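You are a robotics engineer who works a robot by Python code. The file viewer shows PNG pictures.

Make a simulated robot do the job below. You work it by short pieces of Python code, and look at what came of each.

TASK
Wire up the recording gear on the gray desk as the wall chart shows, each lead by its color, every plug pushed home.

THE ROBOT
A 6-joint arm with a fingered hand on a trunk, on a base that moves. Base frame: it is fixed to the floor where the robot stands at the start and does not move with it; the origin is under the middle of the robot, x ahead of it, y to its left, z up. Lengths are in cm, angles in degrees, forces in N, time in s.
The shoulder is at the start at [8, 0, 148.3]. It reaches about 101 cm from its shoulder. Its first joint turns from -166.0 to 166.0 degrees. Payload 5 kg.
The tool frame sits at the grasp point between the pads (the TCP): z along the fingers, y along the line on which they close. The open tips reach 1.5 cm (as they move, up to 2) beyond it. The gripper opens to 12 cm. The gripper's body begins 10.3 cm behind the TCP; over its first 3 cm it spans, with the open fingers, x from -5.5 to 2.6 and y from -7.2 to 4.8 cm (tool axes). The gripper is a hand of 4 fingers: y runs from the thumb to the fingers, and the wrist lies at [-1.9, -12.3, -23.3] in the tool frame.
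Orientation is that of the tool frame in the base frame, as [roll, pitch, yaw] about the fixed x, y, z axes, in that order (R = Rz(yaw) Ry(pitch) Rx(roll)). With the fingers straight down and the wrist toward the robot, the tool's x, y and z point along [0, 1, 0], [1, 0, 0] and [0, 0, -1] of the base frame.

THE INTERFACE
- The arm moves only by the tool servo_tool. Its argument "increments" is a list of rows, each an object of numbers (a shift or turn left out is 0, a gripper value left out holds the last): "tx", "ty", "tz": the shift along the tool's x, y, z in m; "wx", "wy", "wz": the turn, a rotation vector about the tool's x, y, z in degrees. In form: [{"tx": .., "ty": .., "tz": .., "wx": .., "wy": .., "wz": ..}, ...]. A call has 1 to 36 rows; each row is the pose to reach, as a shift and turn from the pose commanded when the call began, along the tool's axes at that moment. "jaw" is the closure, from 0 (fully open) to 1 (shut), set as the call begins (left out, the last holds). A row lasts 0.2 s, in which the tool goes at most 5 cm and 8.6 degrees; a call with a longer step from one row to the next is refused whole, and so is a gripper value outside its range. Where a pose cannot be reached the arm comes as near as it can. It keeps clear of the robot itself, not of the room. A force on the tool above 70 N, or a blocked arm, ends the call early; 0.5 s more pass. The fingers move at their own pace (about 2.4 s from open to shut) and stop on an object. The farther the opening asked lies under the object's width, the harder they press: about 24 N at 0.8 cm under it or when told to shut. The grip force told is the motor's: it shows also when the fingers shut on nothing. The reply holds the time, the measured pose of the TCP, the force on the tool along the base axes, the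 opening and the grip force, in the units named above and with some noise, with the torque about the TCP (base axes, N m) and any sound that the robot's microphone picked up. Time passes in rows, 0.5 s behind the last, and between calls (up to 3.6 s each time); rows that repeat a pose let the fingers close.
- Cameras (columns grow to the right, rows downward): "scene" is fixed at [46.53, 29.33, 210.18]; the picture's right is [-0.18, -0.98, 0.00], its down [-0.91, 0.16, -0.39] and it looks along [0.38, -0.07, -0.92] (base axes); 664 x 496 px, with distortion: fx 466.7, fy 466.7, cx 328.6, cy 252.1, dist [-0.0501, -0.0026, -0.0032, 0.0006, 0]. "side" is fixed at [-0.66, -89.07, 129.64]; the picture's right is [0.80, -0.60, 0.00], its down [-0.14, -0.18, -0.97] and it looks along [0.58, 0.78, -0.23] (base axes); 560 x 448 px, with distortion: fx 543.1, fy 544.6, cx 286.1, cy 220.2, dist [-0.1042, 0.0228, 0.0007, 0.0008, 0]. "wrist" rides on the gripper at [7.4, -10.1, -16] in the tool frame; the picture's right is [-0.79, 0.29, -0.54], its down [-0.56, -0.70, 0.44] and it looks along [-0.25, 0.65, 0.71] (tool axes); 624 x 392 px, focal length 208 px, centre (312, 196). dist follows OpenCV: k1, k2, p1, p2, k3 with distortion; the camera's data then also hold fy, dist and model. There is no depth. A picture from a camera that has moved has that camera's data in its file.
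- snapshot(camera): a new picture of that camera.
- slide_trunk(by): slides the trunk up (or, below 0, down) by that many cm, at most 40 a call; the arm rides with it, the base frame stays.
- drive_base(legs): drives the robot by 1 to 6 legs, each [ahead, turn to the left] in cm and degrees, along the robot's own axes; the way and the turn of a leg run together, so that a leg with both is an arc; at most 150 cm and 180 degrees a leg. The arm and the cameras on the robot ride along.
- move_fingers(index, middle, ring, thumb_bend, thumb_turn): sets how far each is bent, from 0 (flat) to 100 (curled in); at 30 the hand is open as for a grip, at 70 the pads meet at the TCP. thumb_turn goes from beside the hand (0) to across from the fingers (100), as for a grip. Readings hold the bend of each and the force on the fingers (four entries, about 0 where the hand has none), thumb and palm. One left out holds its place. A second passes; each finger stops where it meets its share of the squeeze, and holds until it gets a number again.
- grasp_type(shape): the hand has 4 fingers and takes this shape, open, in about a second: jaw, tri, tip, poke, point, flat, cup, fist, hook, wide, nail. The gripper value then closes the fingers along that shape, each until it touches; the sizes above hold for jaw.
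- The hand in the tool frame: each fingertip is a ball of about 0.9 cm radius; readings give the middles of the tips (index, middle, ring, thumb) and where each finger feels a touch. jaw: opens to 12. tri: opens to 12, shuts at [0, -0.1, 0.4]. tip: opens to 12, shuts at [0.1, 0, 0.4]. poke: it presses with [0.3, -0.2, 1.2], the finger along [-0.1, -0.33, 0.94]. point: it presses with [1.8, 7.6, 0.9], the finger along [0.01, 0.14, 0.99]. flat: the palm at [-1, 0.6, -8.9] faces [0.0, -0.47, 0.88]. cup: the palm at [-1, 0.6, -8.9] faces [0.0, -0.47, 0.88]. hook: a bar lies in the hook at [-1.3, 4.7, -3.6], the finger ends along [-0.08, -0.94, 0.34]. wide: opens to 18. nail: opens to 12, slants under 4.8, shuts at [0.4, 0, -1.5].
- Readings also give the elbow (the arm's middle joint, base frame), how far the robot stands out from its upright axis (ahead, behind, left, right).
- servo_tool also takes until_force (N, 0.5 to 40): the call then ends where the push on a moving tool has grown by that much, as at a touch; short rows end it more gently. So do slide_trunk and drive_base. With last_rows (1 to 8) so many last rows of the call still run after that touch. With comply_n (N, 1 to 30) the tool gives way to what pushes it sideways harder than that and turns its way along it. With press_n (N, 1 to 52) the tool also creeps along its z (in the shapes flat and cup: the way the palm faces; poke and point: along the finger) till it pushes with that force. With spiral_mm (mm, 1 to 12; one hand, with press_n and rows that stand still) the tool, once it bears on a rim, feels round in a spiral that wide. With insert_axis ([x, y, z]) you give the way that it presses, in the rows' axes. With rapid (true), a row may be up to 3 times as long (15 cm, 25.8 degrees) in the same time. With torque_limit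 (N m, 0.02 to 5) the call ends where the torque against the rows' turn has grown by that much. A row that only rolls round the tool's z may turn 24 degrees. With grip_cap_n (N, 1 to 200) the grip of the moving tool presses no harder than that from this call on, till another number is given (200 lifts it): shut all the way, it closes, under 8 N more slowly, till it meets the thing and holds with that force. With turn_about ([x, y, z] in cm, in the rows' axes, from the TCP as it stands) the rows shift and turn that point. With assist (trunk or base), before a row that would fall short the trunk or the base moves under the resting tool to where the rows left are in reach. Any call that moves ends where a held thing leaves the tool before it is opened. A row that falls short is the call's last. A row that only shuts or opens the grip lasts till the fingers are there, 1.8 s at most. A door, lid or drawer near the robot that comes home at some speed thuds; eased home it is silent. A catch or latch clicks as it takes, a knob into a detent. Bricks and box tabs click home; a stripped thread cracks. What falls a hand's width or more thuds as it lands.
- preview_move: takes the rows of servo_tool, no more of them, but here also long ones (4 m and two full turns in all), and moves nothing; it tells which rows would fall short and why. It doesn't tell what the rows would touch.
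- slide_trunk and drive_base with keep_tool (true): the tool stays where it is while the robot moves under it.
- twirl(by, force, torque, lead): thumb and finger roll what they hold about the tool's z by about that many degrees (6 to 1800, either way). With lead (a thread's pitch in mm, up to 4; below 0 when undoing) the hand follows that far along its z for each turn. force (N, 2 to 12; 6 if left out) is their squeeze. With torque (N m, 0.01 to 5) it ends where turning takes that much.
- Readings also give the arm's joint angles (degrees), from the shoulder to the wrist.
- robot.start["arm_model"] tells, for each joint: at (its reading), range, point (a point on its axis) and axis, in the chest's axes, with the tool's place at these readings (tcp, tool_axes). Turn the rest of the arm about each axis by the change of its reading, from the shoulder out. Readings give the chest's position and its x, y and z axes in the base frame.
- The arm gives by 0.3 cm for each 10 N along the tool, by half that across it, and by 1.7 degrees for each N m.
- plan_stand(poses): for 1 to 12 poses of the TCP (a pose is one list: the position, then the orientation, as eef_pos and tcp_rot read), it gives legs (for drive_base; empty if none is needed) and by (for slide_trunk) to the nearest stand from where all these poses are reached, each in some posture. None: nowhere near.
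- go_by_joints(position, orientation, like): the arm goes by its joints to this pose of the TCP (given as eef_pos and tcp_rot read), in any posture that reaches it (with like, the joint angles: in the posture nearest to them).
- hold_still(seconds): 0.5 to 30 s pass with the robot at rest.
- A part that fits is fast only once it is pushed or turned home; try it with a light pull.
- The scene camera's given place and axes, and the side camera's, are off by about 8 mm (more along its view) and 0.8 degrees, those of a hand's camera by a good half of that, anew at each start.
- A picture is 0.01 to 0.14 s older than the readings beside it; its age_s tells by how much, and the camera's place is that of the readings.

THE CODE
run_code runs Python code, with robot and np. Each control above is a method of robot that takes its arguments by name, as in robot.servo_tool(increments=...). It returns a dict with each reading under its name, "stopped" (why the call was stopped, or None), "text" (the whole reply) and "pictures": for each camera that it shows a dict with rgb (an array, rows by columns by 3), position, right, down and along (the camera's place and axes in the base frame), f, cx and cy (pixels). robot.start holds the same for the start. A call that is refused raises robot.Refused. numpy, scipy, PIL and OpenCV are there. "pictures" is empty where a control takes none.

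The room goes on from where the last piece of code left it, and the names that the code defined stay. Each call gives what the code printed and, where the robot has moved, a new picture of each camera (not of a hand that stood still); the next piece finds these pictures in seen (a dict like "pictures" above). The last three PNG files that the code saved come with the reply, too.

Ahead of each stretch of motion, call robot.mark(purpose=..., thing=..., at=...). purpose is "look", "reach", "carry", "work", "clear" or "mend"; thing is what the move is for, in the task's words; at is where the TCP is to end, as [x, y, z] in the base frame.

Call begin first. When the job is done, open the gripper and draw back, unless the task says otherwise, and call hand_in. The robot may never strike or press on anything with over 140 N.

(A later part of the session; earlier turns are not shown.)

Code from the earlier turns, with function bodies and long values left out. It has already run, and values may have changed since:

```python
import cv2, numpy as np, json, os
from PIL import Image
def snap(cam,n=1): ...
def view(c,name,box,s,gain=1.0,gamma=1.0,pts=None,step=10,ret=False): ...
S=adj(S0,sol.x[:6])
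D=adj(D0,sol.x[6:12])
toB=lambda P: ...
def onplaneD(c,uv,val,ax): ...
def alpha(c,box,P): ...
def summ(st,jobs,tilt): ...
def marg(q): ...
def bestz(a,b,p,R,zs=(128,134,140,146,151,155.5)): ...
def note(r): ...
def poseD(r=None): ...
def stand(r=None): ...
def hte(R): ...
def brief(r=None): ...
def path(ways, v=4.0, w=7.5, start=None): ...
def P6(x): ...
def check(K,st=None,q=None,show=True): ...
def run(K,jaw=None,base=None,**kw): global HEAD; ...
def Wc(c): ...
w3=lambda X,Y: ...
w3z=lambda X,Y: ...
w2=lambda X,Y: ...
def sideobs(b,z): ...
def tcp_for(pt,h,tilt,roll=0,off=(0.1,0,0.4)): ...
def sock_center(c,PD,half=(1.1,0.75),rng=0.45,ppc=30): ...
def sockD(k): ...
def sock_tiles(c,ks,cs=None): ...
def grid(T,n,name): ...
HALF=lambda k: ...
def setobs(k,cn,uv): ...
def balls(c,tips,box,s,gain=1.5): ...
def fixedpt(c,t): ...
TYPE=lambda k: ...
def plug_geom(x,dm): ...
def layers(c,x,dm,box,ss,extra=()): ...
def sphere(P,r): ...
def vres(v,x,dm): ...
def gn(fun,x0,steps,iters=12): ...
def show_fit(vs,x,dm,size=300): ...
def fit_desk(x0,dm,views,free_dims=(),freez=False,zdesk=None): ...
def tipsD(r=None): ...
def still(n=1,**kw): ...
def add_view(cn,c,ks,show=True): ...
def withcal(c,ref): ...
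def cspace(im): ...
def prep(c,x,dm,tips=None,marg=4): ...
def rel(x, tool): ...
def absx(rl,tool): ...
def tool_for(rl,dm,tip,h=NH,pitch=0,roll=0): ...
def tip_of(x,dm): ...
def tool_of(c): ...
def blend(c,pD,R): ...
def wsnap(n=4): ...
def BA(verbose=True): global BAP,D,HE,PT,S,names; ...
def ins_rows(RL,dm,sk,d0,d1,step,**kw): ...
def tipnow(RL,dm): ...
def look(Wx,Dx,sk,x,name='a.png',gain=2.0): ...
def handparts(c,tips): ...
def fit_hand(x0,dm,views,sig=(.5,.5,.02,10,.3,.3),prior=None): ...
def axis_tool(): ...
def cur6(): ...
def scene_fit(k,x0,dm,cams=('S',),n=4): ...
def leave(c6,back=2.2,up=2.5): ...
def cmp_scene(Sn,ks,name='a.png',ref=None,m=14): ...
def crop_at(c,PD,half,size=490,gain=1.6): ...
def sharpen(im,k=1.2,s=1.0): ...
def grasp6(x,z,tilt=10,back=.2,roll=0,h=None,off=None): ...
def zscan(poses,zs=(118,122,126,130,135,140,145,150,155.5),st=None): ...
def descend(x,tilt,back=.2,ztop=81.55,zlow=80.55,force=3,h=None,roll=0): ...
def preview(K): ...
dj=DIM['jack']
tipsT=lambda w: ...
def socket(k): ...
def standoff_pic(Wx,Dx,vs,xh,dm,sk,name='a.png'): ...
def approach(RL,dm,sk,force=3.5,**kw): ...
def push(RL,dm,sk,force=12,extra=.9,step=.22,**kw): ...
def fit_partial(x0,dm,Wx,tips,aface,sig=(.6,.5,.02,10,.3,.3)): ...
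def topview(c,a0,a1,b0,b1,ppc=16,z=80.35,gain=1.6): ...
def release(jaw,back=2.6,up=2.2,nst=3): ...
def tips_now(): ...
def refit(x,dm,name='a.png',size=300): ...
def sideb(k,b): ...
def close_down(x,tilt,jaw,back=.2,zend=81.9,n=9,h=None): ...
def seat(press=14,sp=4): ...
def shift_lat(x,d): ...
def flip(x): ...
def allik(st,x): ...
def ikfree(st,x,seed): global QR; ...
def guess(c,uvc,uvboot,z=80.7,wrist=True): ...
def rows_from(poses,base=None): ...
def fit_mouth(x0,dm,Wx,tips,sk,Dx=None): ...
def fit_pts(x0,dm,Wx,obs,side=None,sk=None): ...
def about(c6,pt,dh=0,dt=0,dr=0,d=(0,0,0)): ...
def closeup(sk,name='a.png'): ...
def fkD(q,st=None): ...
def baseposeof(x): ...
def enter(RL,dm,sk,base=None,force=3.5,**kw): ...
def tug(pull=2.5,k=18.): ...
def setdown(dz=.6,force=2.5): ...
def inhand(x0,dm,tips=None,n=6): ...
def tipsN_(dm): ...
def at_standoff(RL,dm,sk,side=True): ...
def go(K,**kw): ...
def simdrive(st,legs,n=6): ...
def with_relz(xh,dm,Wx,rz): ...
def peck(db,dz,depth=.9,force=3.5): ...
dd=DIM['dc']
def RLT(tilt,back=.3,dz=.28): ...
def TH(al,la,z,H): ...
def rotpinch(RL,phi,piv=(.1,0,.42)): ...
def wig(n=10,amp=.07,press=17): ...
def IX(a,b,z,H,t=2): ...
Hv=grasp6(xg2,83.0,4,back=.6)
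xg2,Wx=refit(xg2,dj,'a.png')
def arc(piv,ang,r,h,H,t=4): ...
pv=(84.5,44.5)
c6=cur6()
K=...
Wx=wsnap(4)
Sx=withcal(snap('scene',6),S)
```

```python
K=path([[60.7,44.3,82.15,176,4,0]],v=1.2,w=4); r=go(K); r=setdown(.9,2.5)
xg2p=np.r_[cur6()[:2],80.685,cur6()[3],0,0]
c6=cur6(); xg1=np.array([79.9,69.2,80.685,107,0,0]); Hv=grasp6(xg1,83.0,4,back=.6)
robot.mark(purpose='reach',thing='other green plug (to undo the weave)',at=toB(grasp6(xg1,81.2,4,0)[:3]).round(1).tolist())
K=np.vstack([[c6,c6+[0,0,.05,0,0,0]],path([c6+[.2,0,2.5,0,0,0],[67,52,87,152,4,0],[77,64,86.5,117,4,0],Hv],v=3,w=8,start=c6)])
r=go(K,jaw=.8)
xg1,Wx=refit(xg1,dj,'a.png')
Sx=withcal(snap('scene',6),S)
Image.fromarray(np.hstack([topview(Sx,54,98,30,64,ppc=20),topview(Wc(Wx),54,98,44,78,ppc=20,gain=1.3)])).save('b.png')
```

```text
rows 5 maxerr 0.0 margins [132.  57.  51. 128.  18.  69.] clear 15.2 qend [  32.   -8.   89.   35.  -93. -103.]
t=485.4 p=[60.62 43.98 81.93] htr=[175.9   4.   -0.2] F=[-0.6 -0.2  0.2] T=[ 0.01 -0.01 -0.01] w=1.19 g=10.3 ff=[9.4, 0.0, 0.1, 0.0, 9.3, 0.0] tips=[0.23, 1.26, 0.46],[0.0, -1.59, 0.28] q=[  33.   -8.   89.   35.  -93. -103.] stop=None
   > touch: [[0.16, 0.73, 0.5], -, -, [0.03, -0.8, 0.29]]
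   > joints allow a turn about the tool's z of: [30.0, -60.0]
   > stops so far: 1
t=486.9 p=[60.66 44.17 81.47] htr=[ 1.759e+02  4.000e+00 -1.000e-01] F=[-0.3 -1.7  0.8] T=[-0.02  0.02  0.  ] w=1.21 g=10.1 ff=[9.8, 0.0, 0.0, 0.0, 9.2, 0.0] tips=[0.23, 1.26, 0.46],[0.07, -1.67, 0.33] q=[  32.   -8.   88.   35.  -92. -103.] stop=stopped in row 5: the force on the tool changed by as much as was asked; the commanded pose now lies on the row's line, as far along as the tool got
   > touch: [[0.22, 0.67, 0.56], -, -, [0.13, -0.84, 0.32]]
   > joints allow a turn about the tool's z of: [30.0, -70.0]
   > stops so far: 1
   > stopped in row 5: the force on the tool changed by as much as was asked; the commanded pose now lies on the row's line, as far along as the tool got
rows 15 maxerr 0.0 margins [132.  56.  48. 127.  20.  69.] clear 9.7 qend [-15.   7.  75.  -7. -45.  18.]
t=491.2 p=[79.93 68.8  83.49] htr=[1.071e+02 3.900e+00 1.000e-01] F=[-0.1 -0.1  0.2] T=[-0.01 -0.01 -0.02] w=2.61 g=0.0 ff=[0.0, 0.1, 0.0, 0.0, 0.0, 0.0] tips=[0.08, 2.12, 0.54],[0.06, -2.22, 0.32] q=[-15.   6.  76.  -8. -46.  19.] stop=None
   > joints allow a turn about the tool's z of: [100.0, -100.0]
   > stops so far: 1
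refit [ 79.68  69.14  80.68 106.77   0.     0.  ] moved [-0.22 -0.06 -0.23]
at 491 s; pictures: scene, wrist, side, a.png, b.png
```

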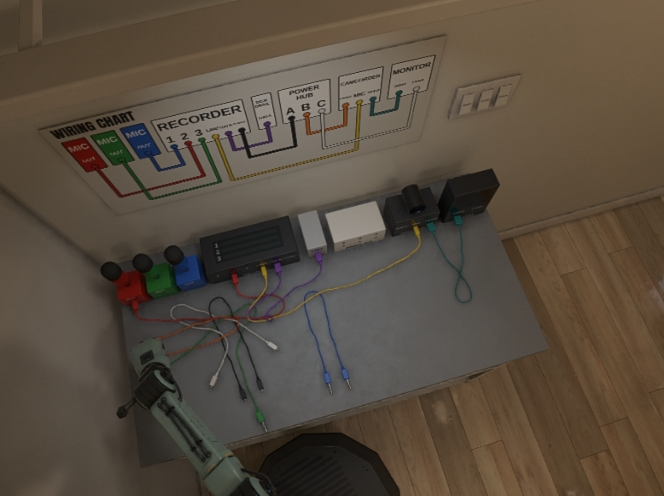

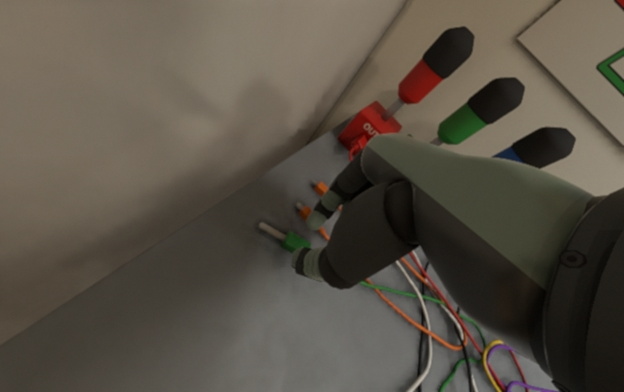

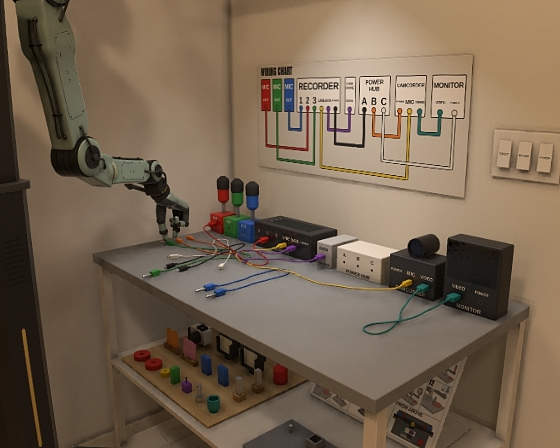

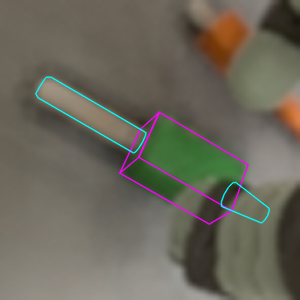

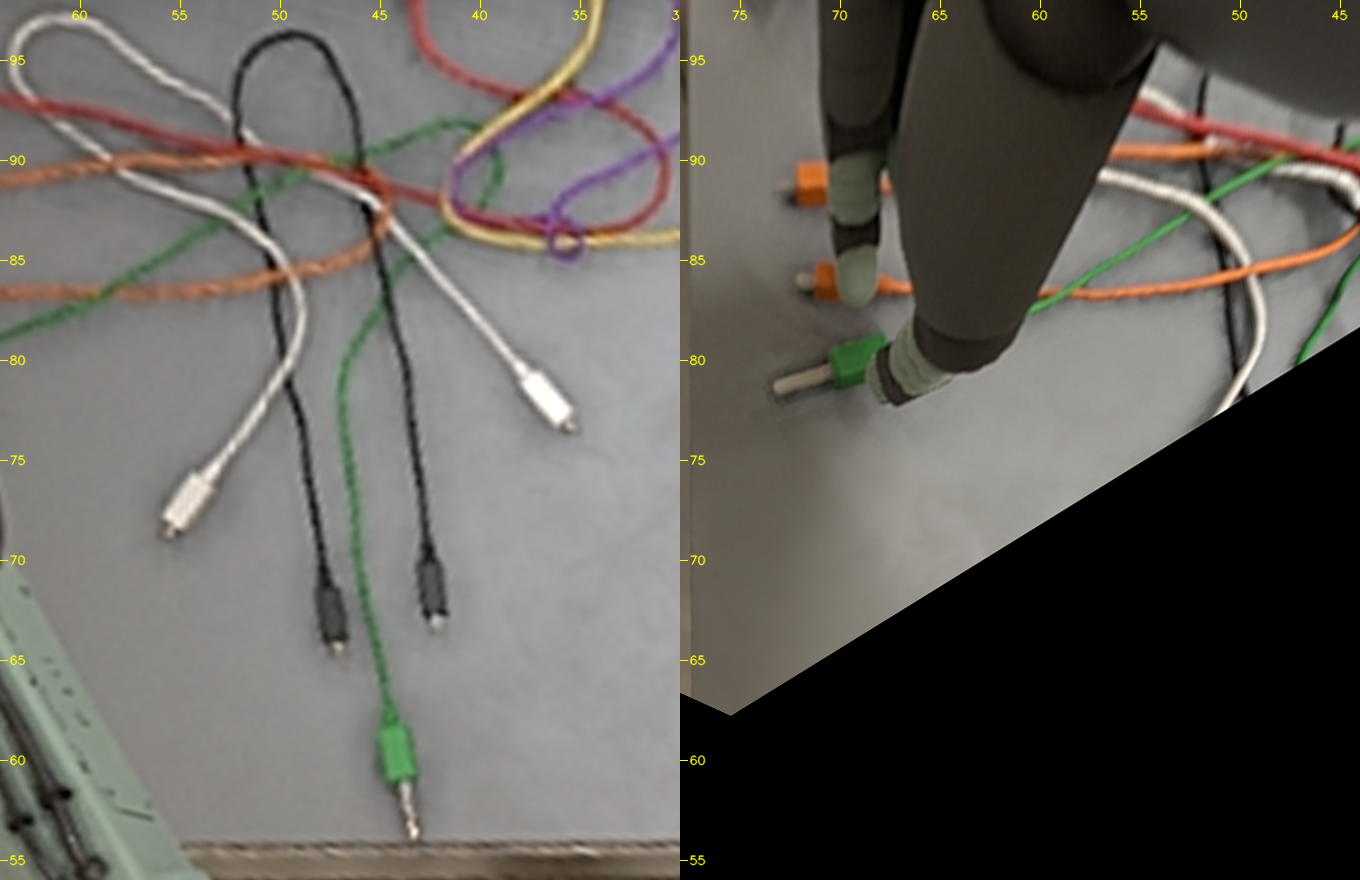

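```python
r=descend(xg1,4,back=.1,ztop=81.75,zlow=80.75)
r=still(3,jaw=1.0,press_n=3,grip_cap_n=10)
c6=cur6()
if r['gripper_width']>.8:
    robot.mark(purpose='carry',thing='green plug between the orange cords (undoing the weave)',at=toB([86.2,63,81.6]).round(1).tolist())
    K=path([c6+[.1,-.3,2.5,0,0,0],[84,67.5,88,100,4,0],[90.3,66.5,88,92,4,0],[89.5,64.5,85.2,105,4,0],[86.4,63.3,83.2,104,4,0]],v=2.2,w=7)
    r=go(K)
    Wx=wsnap(4); Sx=withcal(snap('scene',6),S)
    Image.fromarray(np.hstack([topview(Sx,70,102,44,78,ppc=20),topview(Wc(Wx),70,102,44,78,ppc=20,gain=1.3)])).save('b.png')
```

```text
t=493.6 p=[79.89 68.64 81.44] htr=[107.    3.9   0. ] F=[-1.3  0.3  0.1] T=[-0.02  0.    0.01] w=2.38 g=6.5 ff=[1.5, 0.0, 0.0, 0.1, 1.4, 0.1] tips=[0.2, 1.51, 0.33],[0.04, -1.52, 0.21] q=[-15.   7.  71.  -8. -42.  20.] stop=stopped in row 9: the force on the tool changed by as much as was asked; the commanded pose now lies on the row's line, as far along as the tool got
   > touch: [[0.24, 0.74, 0.29], -, -, [0.06, -0.76, 0.2]]
   > joints allow a turn about the tool's z of: [90.0, -90.0]
   > stops so far: 1
   > stopped in row 9: the force on the tool changed by as much as was asked; the commanded pose now lies on the row's line, as far along as the tool got
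t=495.1 p=[79.86 68.76 81.44] htr=[ 1.07e+02  4.00e+00 -1.00e-01] F=[ 0.1 -0.1  3.9] T=[ 0.    0.   -0.02] w=1.66 g=9.6 ff=[7.8, 0.0, 0.0, 0.0, 7.1, 0.0] tips=[0.16, 1.34, 0.42],[0.02, -1.53, 0.33] q=[-15.   7.  71.  -8. -42.  20.] stop=None
   > mean force: [0.36, -0.71, 3.94]
   > touch: [[0.21, 0.85, 0.45], -, -, [0.02, -0.73, 0.25]]
   > joints allow a turn about the tool's z of: [90.0, -90.0]
   > stops so far: 1
rows 12 maxerr 0.0 margins [149.  72.  63. 150.  62. 141.] clear 8.7 qend [ -6.  12.  68.  -2. -43.  10.]
t=497.9 p=[86.51 63.34 83.27] htr=[ 1.039e+02  3.700e+00 -1.000e-01] F=[-0.4 -0.2 -0.3] T=[ 0.03 -0.04  0.02] w=1.65 g=9.7 ff=[7.2, 0.1, 0.1, 0.0, 7.3, 0.0] tips=[0.32, 1.39, 0.41],[0.16, -1.5, 0.35] q=[ -6.  12.  68.  -3. -42.  11.] stop=None
   > touch: [[0.19, 0.81, 0.47], -, -, [0.07, -0.74, 0.27]]
   > joints allow a turn about the tool's z of: [80.0, -70.0]
   > stops so far: 1
at 498 s; pictures: scene, wrist, side, b.png
```

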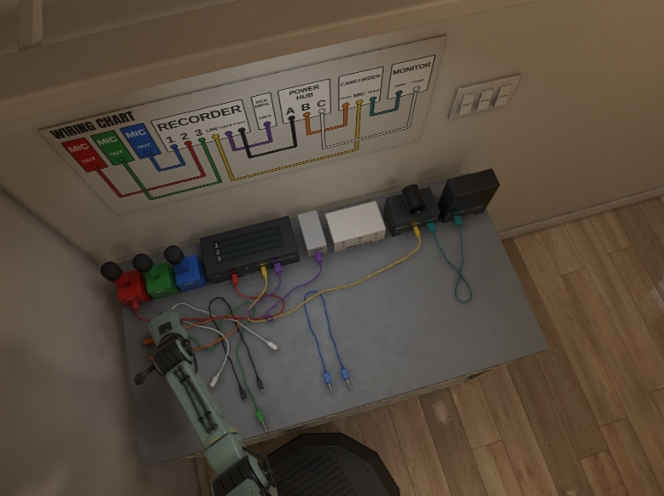

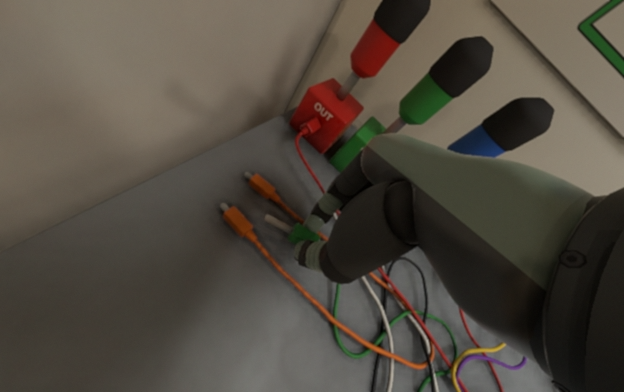

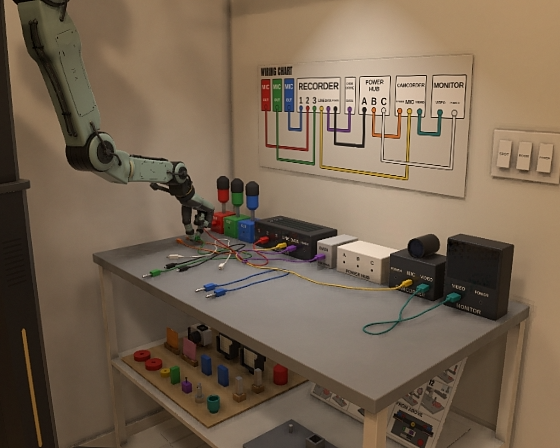

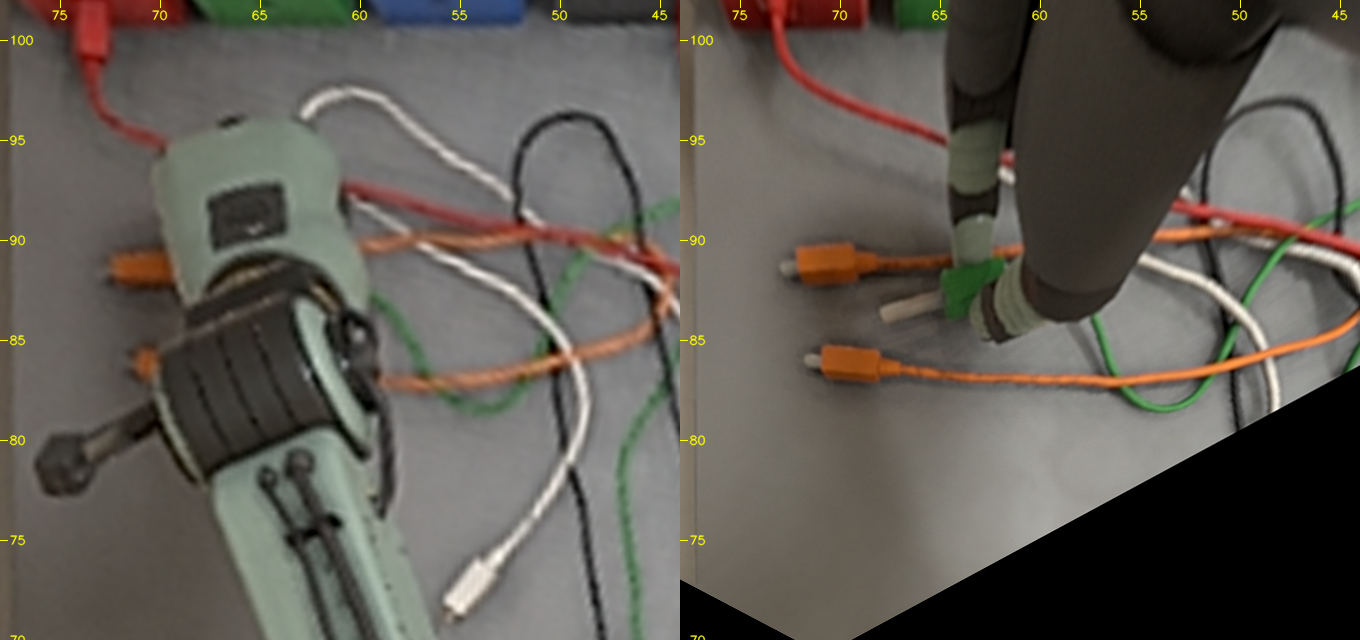

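```python
K=path([[86.3,63.1,82.15,100,4,0]],v=1.0,w=4); r=go(K); r=setdown(.9,2.5)
xg1=np.r_[cur6()[:2],80.685,cur6()[3],0,0]
c6=cur6(); xo2=np.array([83.75,69.7,80.525,87,0,0]); Hv=grasp6(xo2,82.8,4,back=.8)
robot.mark(purpose='reach',thing='orange plug (to undo the weave)',at=toB(grasp6(xo2,81.2,4,0)[:3]).round(1).tolist())
K=np.vstack([[c6,c6+[0,0,.05,0,0,0]],path([c6+[0,0,2.2,0,0,0],[85,66,84.3,93,4,0],Hv],v=1.6,w=6,start=c6)])
r=go(K,jaw=.81)
xo2,Wx=refit(xo2,dd,'a.png')
Image.fromarray(topview(Wc(Wx),70,102,44,78,ppc=24,gain=1.3)).save('b.png')
```

```text
rows 3 maxerr 0.0 margins [157.  78.  64. 157.  73. 154.] clear 13.8 qend [ -7.  12.  66.  -7. -41.  18.]
t=499.1 p=[86.14 63.   81.88] htr=[99.9  4.   0.4] F=[0.5 0.6 0. ] T=[-0.02  0.02  0.01] w=1.65 g=10.4 ff=[7.4, 0.1, 0.0, 0.0, 7.3, 0.0] tips=[0.32, 1.39, 0.41],[0.16, -1.5, 0.35] q=[ -6.  12.  66.  -7. -41.  18.] stop=None
   > touch: [[0.16, 0.81, 0.38], -, -, [0.16, -0.65, 0.31]]
   > joints allow a turn about the tool's z of: [80.0, -70.0]
   > stops so far: 1
t=500.5 p=[86.18 63.15 81.5 ] htr=[99.8  4.   0.4] F=[ 0.1 -0.4  1.4] T=[-0.   -0.02 -0.06] w=1.66 g=10.2 ff=[7.6, 0.0, 0.0, 0.1, 7.3, 0.1] tips=[0.32, 1.39, 0.41],[0.16, -1.5, 0.35] q=[ -7.  12.  65.  -7. -40.  18.] stop=stopped in row 5: the force on the tool changed by as much as was asked; the commanded pose now lies on the row's line, as far along as the tool got
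   > touch: [[0.18, 0.88, 0.42], -, -, [0.14, -0.74, 0.28]]
   > joints allow a turn about the tool's z of: [70.0, -70.0]
   > stops so far: 1
   > stopped in row 5: the force on the tool changed by as much as was asked; the commanded pose now lies on the row's line, as far along as the tool got
rows 9 maxerr 0.0 margins [146.  77.  62. 139.  66. 122.] clear 5.7 qend [-18.  13.  66. -25. -49.  50.]
t=503.6 p=[83.69 68.64 83.28] htr=[87.3  3.8 -0.2] F=[-0.3 -0.2 -0.8] T=[-0.   -0.02 -0.01] w=1.87 g=0.1 ff=[0.0, 0.1, 0.0, 0.0, 0.0, 0.0] tips=[0.04, 2.02, 0.45],[0.01, -2.09, 0.44] q=[-18.  12.  67. -25. -49.  49.] stop=None
   > joints allow a turn about the tool's z of: [60.0, -100.0]
   > stops so far: 1
refit [83.71 69.57 80.52 85.11  0.    0.  ] moved [-0.04 -0.13 -1.89]
at 504 s; pictures: scene, wrist, side, a.png, b.png
```

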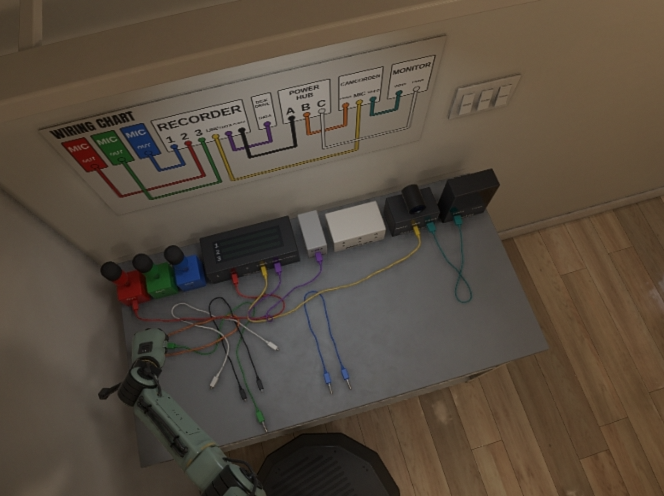

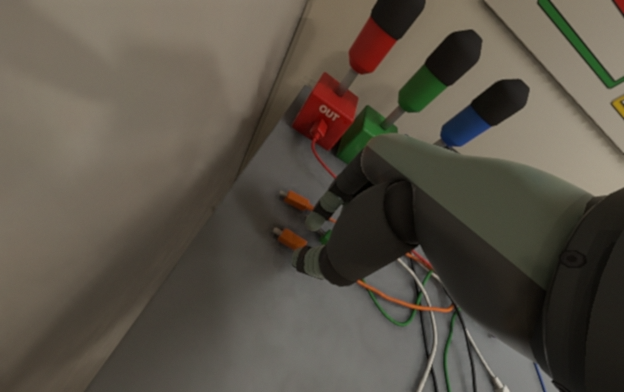

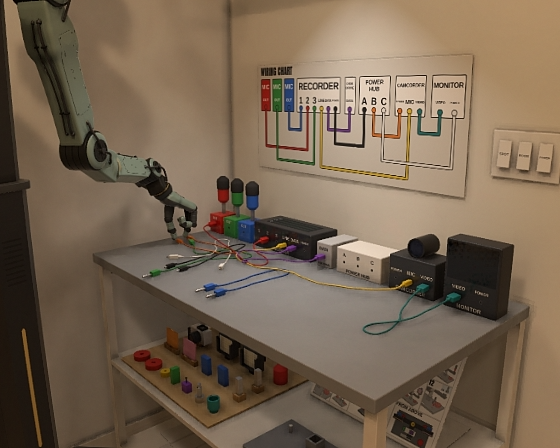

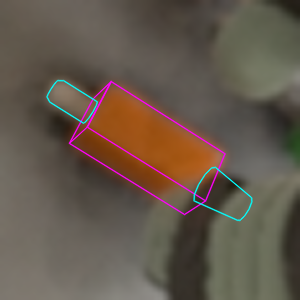

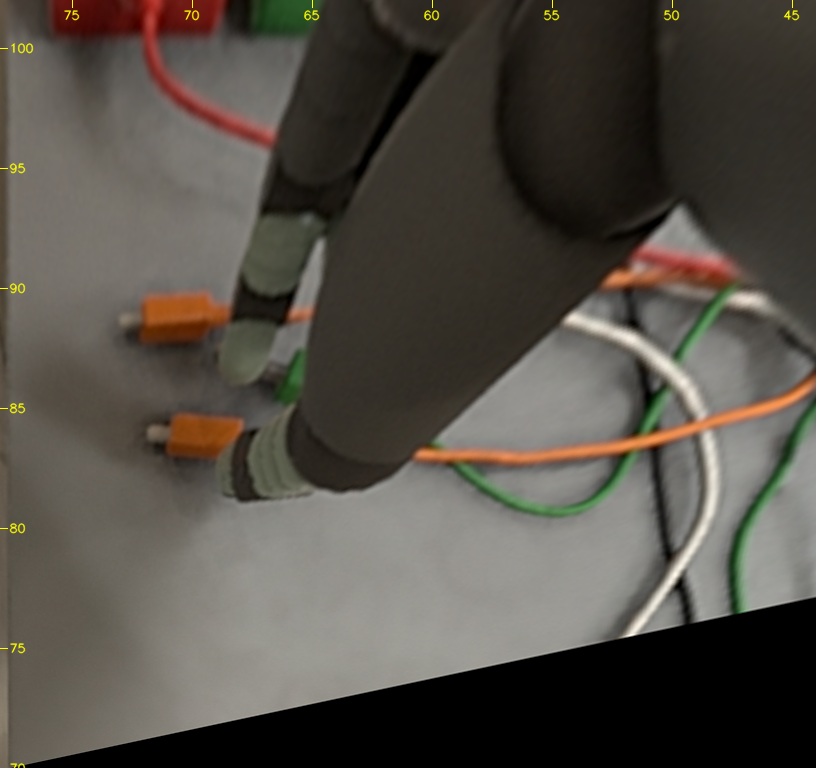

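```python
Wx=wsnap(8); Dx=withcal(snap('side',8),D); Sx=withcal(snap('scene',8),S)
i1=view(Wx,'',(265,180,365,280),7,1.9,.8,ret=True,step=10)
Image.fromarray(np.hstack([i1,cv2.resize(topview(Sx,72,98,50,76,ppc=27),(700,700))])).save('a.png')
for uv in ((326,237),(321,240),(330,232),(318,232)): print(uv,np.ravel(onplaneD(Wc(Wx),uv,80.9,2)).round(1))
```

```text
(326, 237) [85.8 66.  80.9]
(321, 240) [85.2 66.5 80.9]
(330, 232) [86.7 65.7 80.9]
(318, 232) [85.9 67.2 80.9]
at 504 s; pictures: a.png
```

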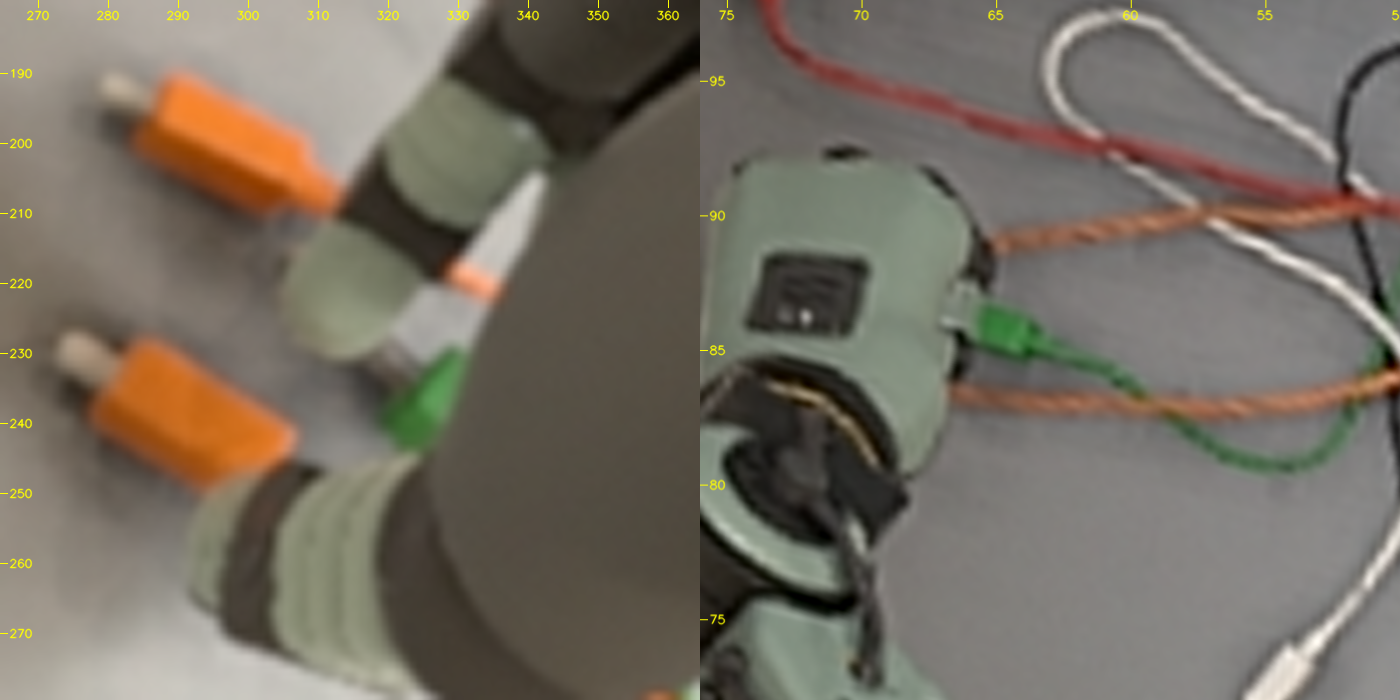

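```python
zscan([(f'o2 {a},{b},{h}',[a,b,82.9,h,10,0]) for a,b,h in ((63.5,36,180),(63.5,36,200),(64,34,205),(65,33,215))]+[('bk2',[67.5,47.3,82.9,187,10,0]),('bk1',[68.7,42.3,82.9,184,10,0]),('w1',[77.5,36.7,82.9,218,10,0]),('w1 t0',[77.5,36.7,82.9,218,0,0]),('g2',[60.3,44,81.6,190,20,0]),('g2 t10',[60.3,44,81.6,190,10,0])],zs=(146,150,153,155.5))
r=descend(xo2,4,back=-.45,ztop=81.75,zlow=80.75)
r=still(3,jaw=1.0,press_n=3,grip_cap_n=10)
Wx=wsnap(4); view(Wx,'b.png',(240,190,380,300),6,1.7,.85,step=20)
```

```text
o2 63.5,36,180 146:-- 150:3/16 153:7/16 155.5:11/16
o2 63.5,36,200 146:-- 150:-- 153:1/16 155.5:6/16
o2 64,34,205 146:-- 150:-- 153:-- 155.5:4/16
o2 65,33,215 146:-- 150:-- 153:-- 155.5:3/16
bk2 146:4/16 150:10/16 153:14/16 155.5:18/16
bk1 146:2/16 150:8/16 153:12/16 155.5:16/16
w1 146:-- 150:6/15 153:15/15 155.5:--
w1 t0 146:-- 150:5/16 153:11/16 155.5:18/16
g2 146:-- 150:2/13 153:6/13 155.5:10/13
g2 t10 146:0/14 150:6/14 153:10/14 155.5:14/14
t=506.2 p=[83.93 69.96 81.49] htr=[84.7  4.5  0.1] F=[0.5 0.3 0.3] T=[ 0.01 -0.02 -0.06] w=2.32 g=0.1 ff=[0.1, 0.0, 0.1, 0.0, 0.1, 0.1] tips=[0.13, 2.13, 0.37],[0.01, -2.09, 0.44] q=[-19.  15.  60. -28. -47.  56.] stop=stopped in row 11: the force on the tool changed by as much as was asked; the commanded pose now lies on the row's line, as far along as the tool got
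   > joints allow a turn about the tool's z of: [50.0, -90.0]
   > stops so far: 1
   > stopped in row 11: the force on the tool changed by as much as was asked; the commanded pose now lies on the row's line, as far along as the tool got
t=508.6 p=[83.91 69.99 81.44] htr=[84.8  4.4 -0.1] F=[ 0.7 -0.5  5.7] T=[ 0.02 -0.06  0.  ] w=0.94 g=9.7 ff=[14.4, 0.0, 0.0, 0.0, 9.6, 0.0] tips=[0.21, 1.31, 0.53],[0.04, -1.26, 0.22] q=[-20.  15.  60. -28. -47.  57.] stop=None
   > mean force: [0.03, -0.33, 3.2]
   > touch: [[0.32, 0.95, 0.72], -, -, [0.02, -0.56, 0.34]]
   > joints allow a turn about the tool's z of: [50.0, -90.0]
   > stops so far: 1
at 509 s; pictures: scene, wrist, side, b.png
```

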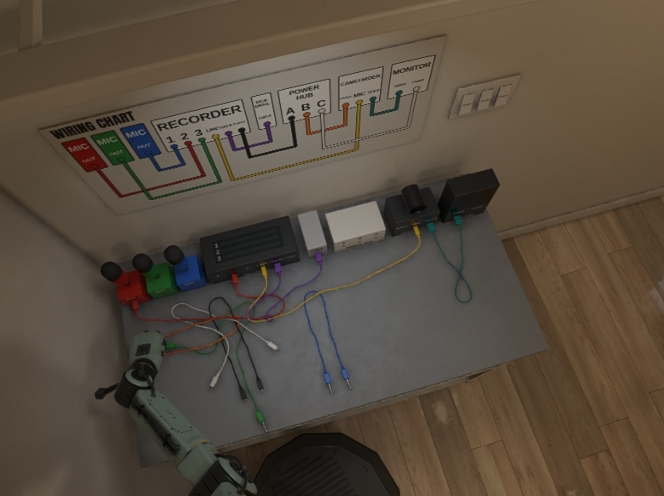

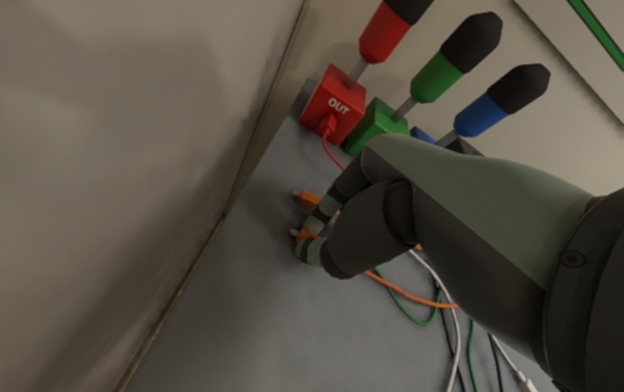

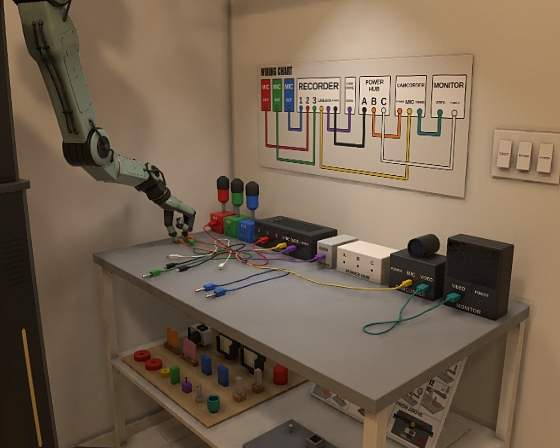

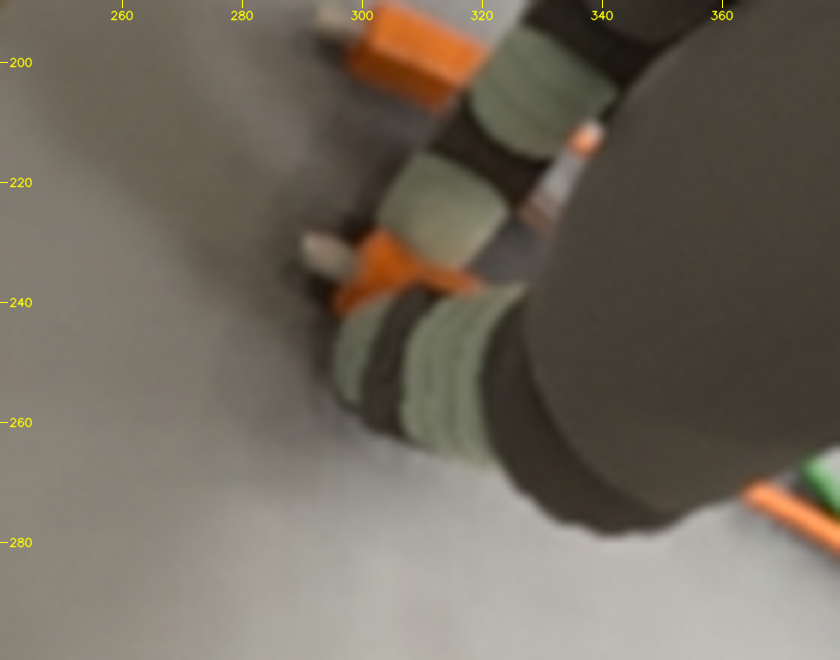

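```python
pv=(86.3,44.7); c6=cur6()
robot.mark(purpose='carry',thing='orange plug over to the right (undoing the weave)',at=toB([63.8,35.5,81.6]).round(1).tolist())
K=path([c6+[0,-.5,2.5,0,0,0],arc(pv,104,22.5,9,102),arc(pv,140,20.5,13,135),arc(pv,178,20.5,13,165,2),arc(pv,203,21.5,10,182,2),arc(pv,204,23.4,4,188,2)],v=2.6,w=7.5)
r=go(K)
Wx=wsnap(4); Sx=withcal(snap('scene',6),S)
Image.fromarray(np.hstack([topview(Sx,54,100,28,76,ppc=18),topview(Wc(Wx),54,100,24,50,ppc=18,gain=1.3)])).save('a.png')
```

```text
rows 23 maxerr 0.0 margins [123.  55.  35. 126.   3.  53.] clear 4.5 qend [  41.    3.   84.   31. -108. -119.]
t=513.6 p=[64.87 35.12 85.48] htr=[-171.9    2.4   -0.2] F=[-0.4  0.3 -0.6] T=[-0.01  0.02  0.04] w=0.95 g=10.2 ff=[9.5, 0.1, 0.0, 0.1, 9.3, 0.0] tips=[0.14, 1.41, 0.52],[0.04, -1.26, 0.22] q=[  42.    3.   83.   31. -108. -119.] stop=None
   > touch: [[0.28, 0.7, 0.45], -, -, [0.08, -0.47, 0.34]]
   > joints allow a turn about the tool's z of: [70.0, -20.0]
   > stops so far: 1
at 514 s; pictures: scene, wrist, side, a.png
```

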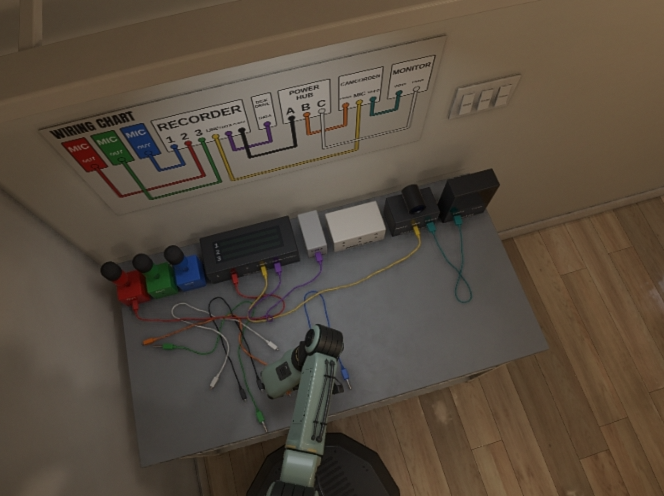

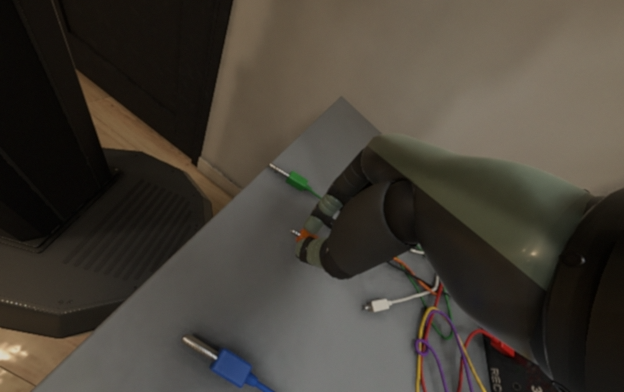

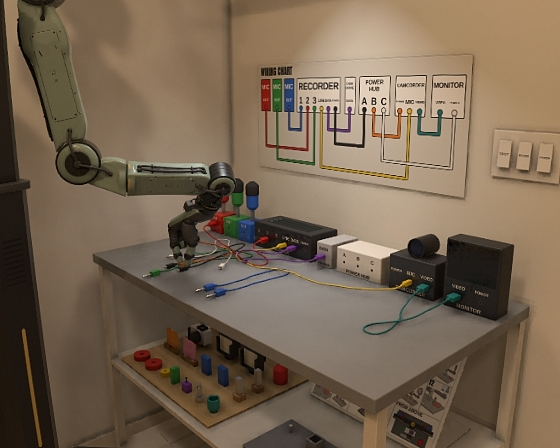

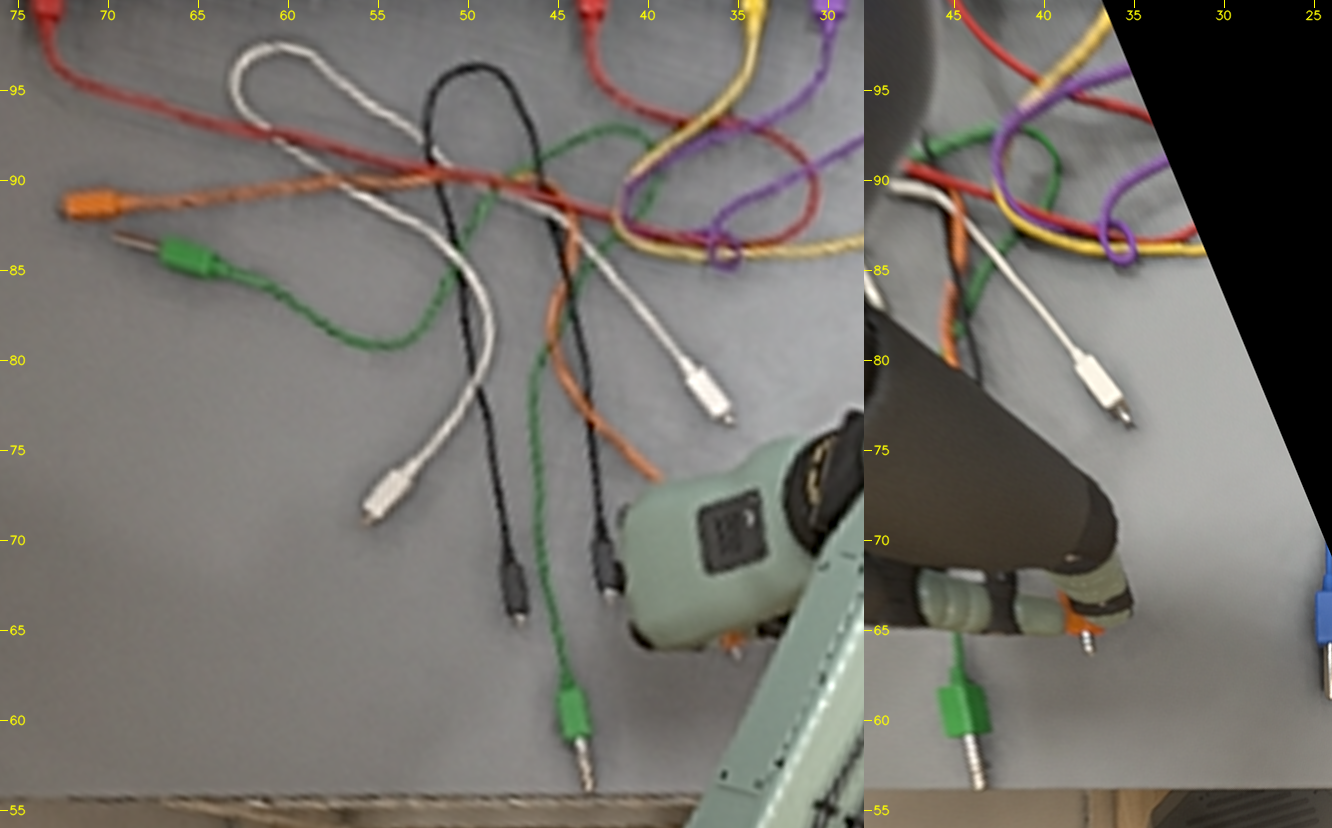

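```python
K=path([[63.5,35.2,82.1,186,4,0]],v=1.2,w=4); r=go(K); r=setdown(.9,2.5)
xo2=np.r_[cur6()[:2],80.525,cur6()[3],0,0]
c6=cur6(); xg1=np.array([85.8,65.3,80.685,76,0,0]); Hv=grasp6(xg1,83.0,4,back=.6)
robot.mark(purpose='reach',thing='green plug (to undo the weave)',at=toB(grasp6(xg1,81.2,4,0)[:3]).round(1).tolist())
K=np.vstack([[c6,c6+[0,0,.05,0,0,0]],path([c6+[.2,0,2.5,-2,-1,0],[71,46,86.5,148,3,0],[82,60,86.5,92,4,0],Hv],v=3.2,w=8,start=c6)])
r=go(K,jaw=.8)
xg1,Wx=refit(xg1,dj,'a.png')
Sx=withcal(snap('scene',6),S)
Image.fromarray(np.hstack([topview(Sx,54,98,28,58,ppc=20),topview(Wc(Wx),54,98,44,78,ppc=20,gain=1.3)])).save('b.png')
```

```text
rows 5 maxerr 0.0 margins [122.  69.  64. 133.   8.  52.] clear 15.1 qend [  42.    3.   78.   30. -103. -120.]
t=514.8 p=[63.55 35.16 82.21] htr=[-174.     3.7    0.3] F=[0.5 0.3 0.2] T=[0.01 0.03 0.01] w=0.95 g=9.5 ff=[9.5, 0.0, 0.0, 0.0, 9.5, 0.0] tips=[0.14, 1.41, 0.52],[0.04, -1.26, 0.22] q=[  42.    2.   78.   30. -103. -120.] stop=None
   > touch: [[0.14, 0.71, 0.45], -, -, [0.12, -0.52, 0.34]]
   > joints allow a turn about the tool's z of: [70.0, -50.0]
   > stops so far: 1
t=516.5 p=[63.6  35.31 81.41] htr=[-174.     3.7    0.3] F=[-0.2  0.4  0.1] T=[0.02 0.01 0.01] w=0.95 g=9.6 ff=[10.1, 0.0, 0.0, 0.1, 9.5, 0.0] tips=[0.27, 1.37, 0.52],[0.04, -1.26, 0.22] q=[  42.    3.   77.   29. -102. -120.] stop=stopped in row 5: the force on the tool changed by as much as was asked; the commanded pose now lies on the row's line, as far along as the tool got
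   > touch: [[0.17, 0.79, 0.54], -, -, [0.11, -0.5, 0.25]]
   > joints allow a turn about the tool's z of: [70.0, -60.0]
   > stops so far: 1
   > stopped in row 5: the force on the tool changed by as much as was asked; the commanded pose now lies on the row's line, as far along as the tool got
rows 18 maxerr 0.0 margins [122.  60.  52. 127.  11.  52.] clear 8.2 qend [-15.  13.  66. -29. -53.  59.]
t=521.5 p=[85.91 64.31 83.48] htr=[76.1  3.9  0.2] F=[-0.   0.7  0.2] T=[ 0.01 -0.    0.01] w=2.61 g=0.1 ff=[0.1, 0.0, 0.0, 0.1, 0.1, 0.0] tips=[0.11, 2.11, 0.51],[0.04, -2.26, 0.26] q=[-15.  13.  66. -29. -53.  58.] stop=None
   > joints allow a turn about the tool's z of: [60.0, -110.0]
   > stops so far: 1
refit [85.59 65.59 80.68 71.88  0.    0.  ] moved [-0.21  0.29 -4.12]
at 521 s; pictures: scene, wrist, side, a.png, b.png
```

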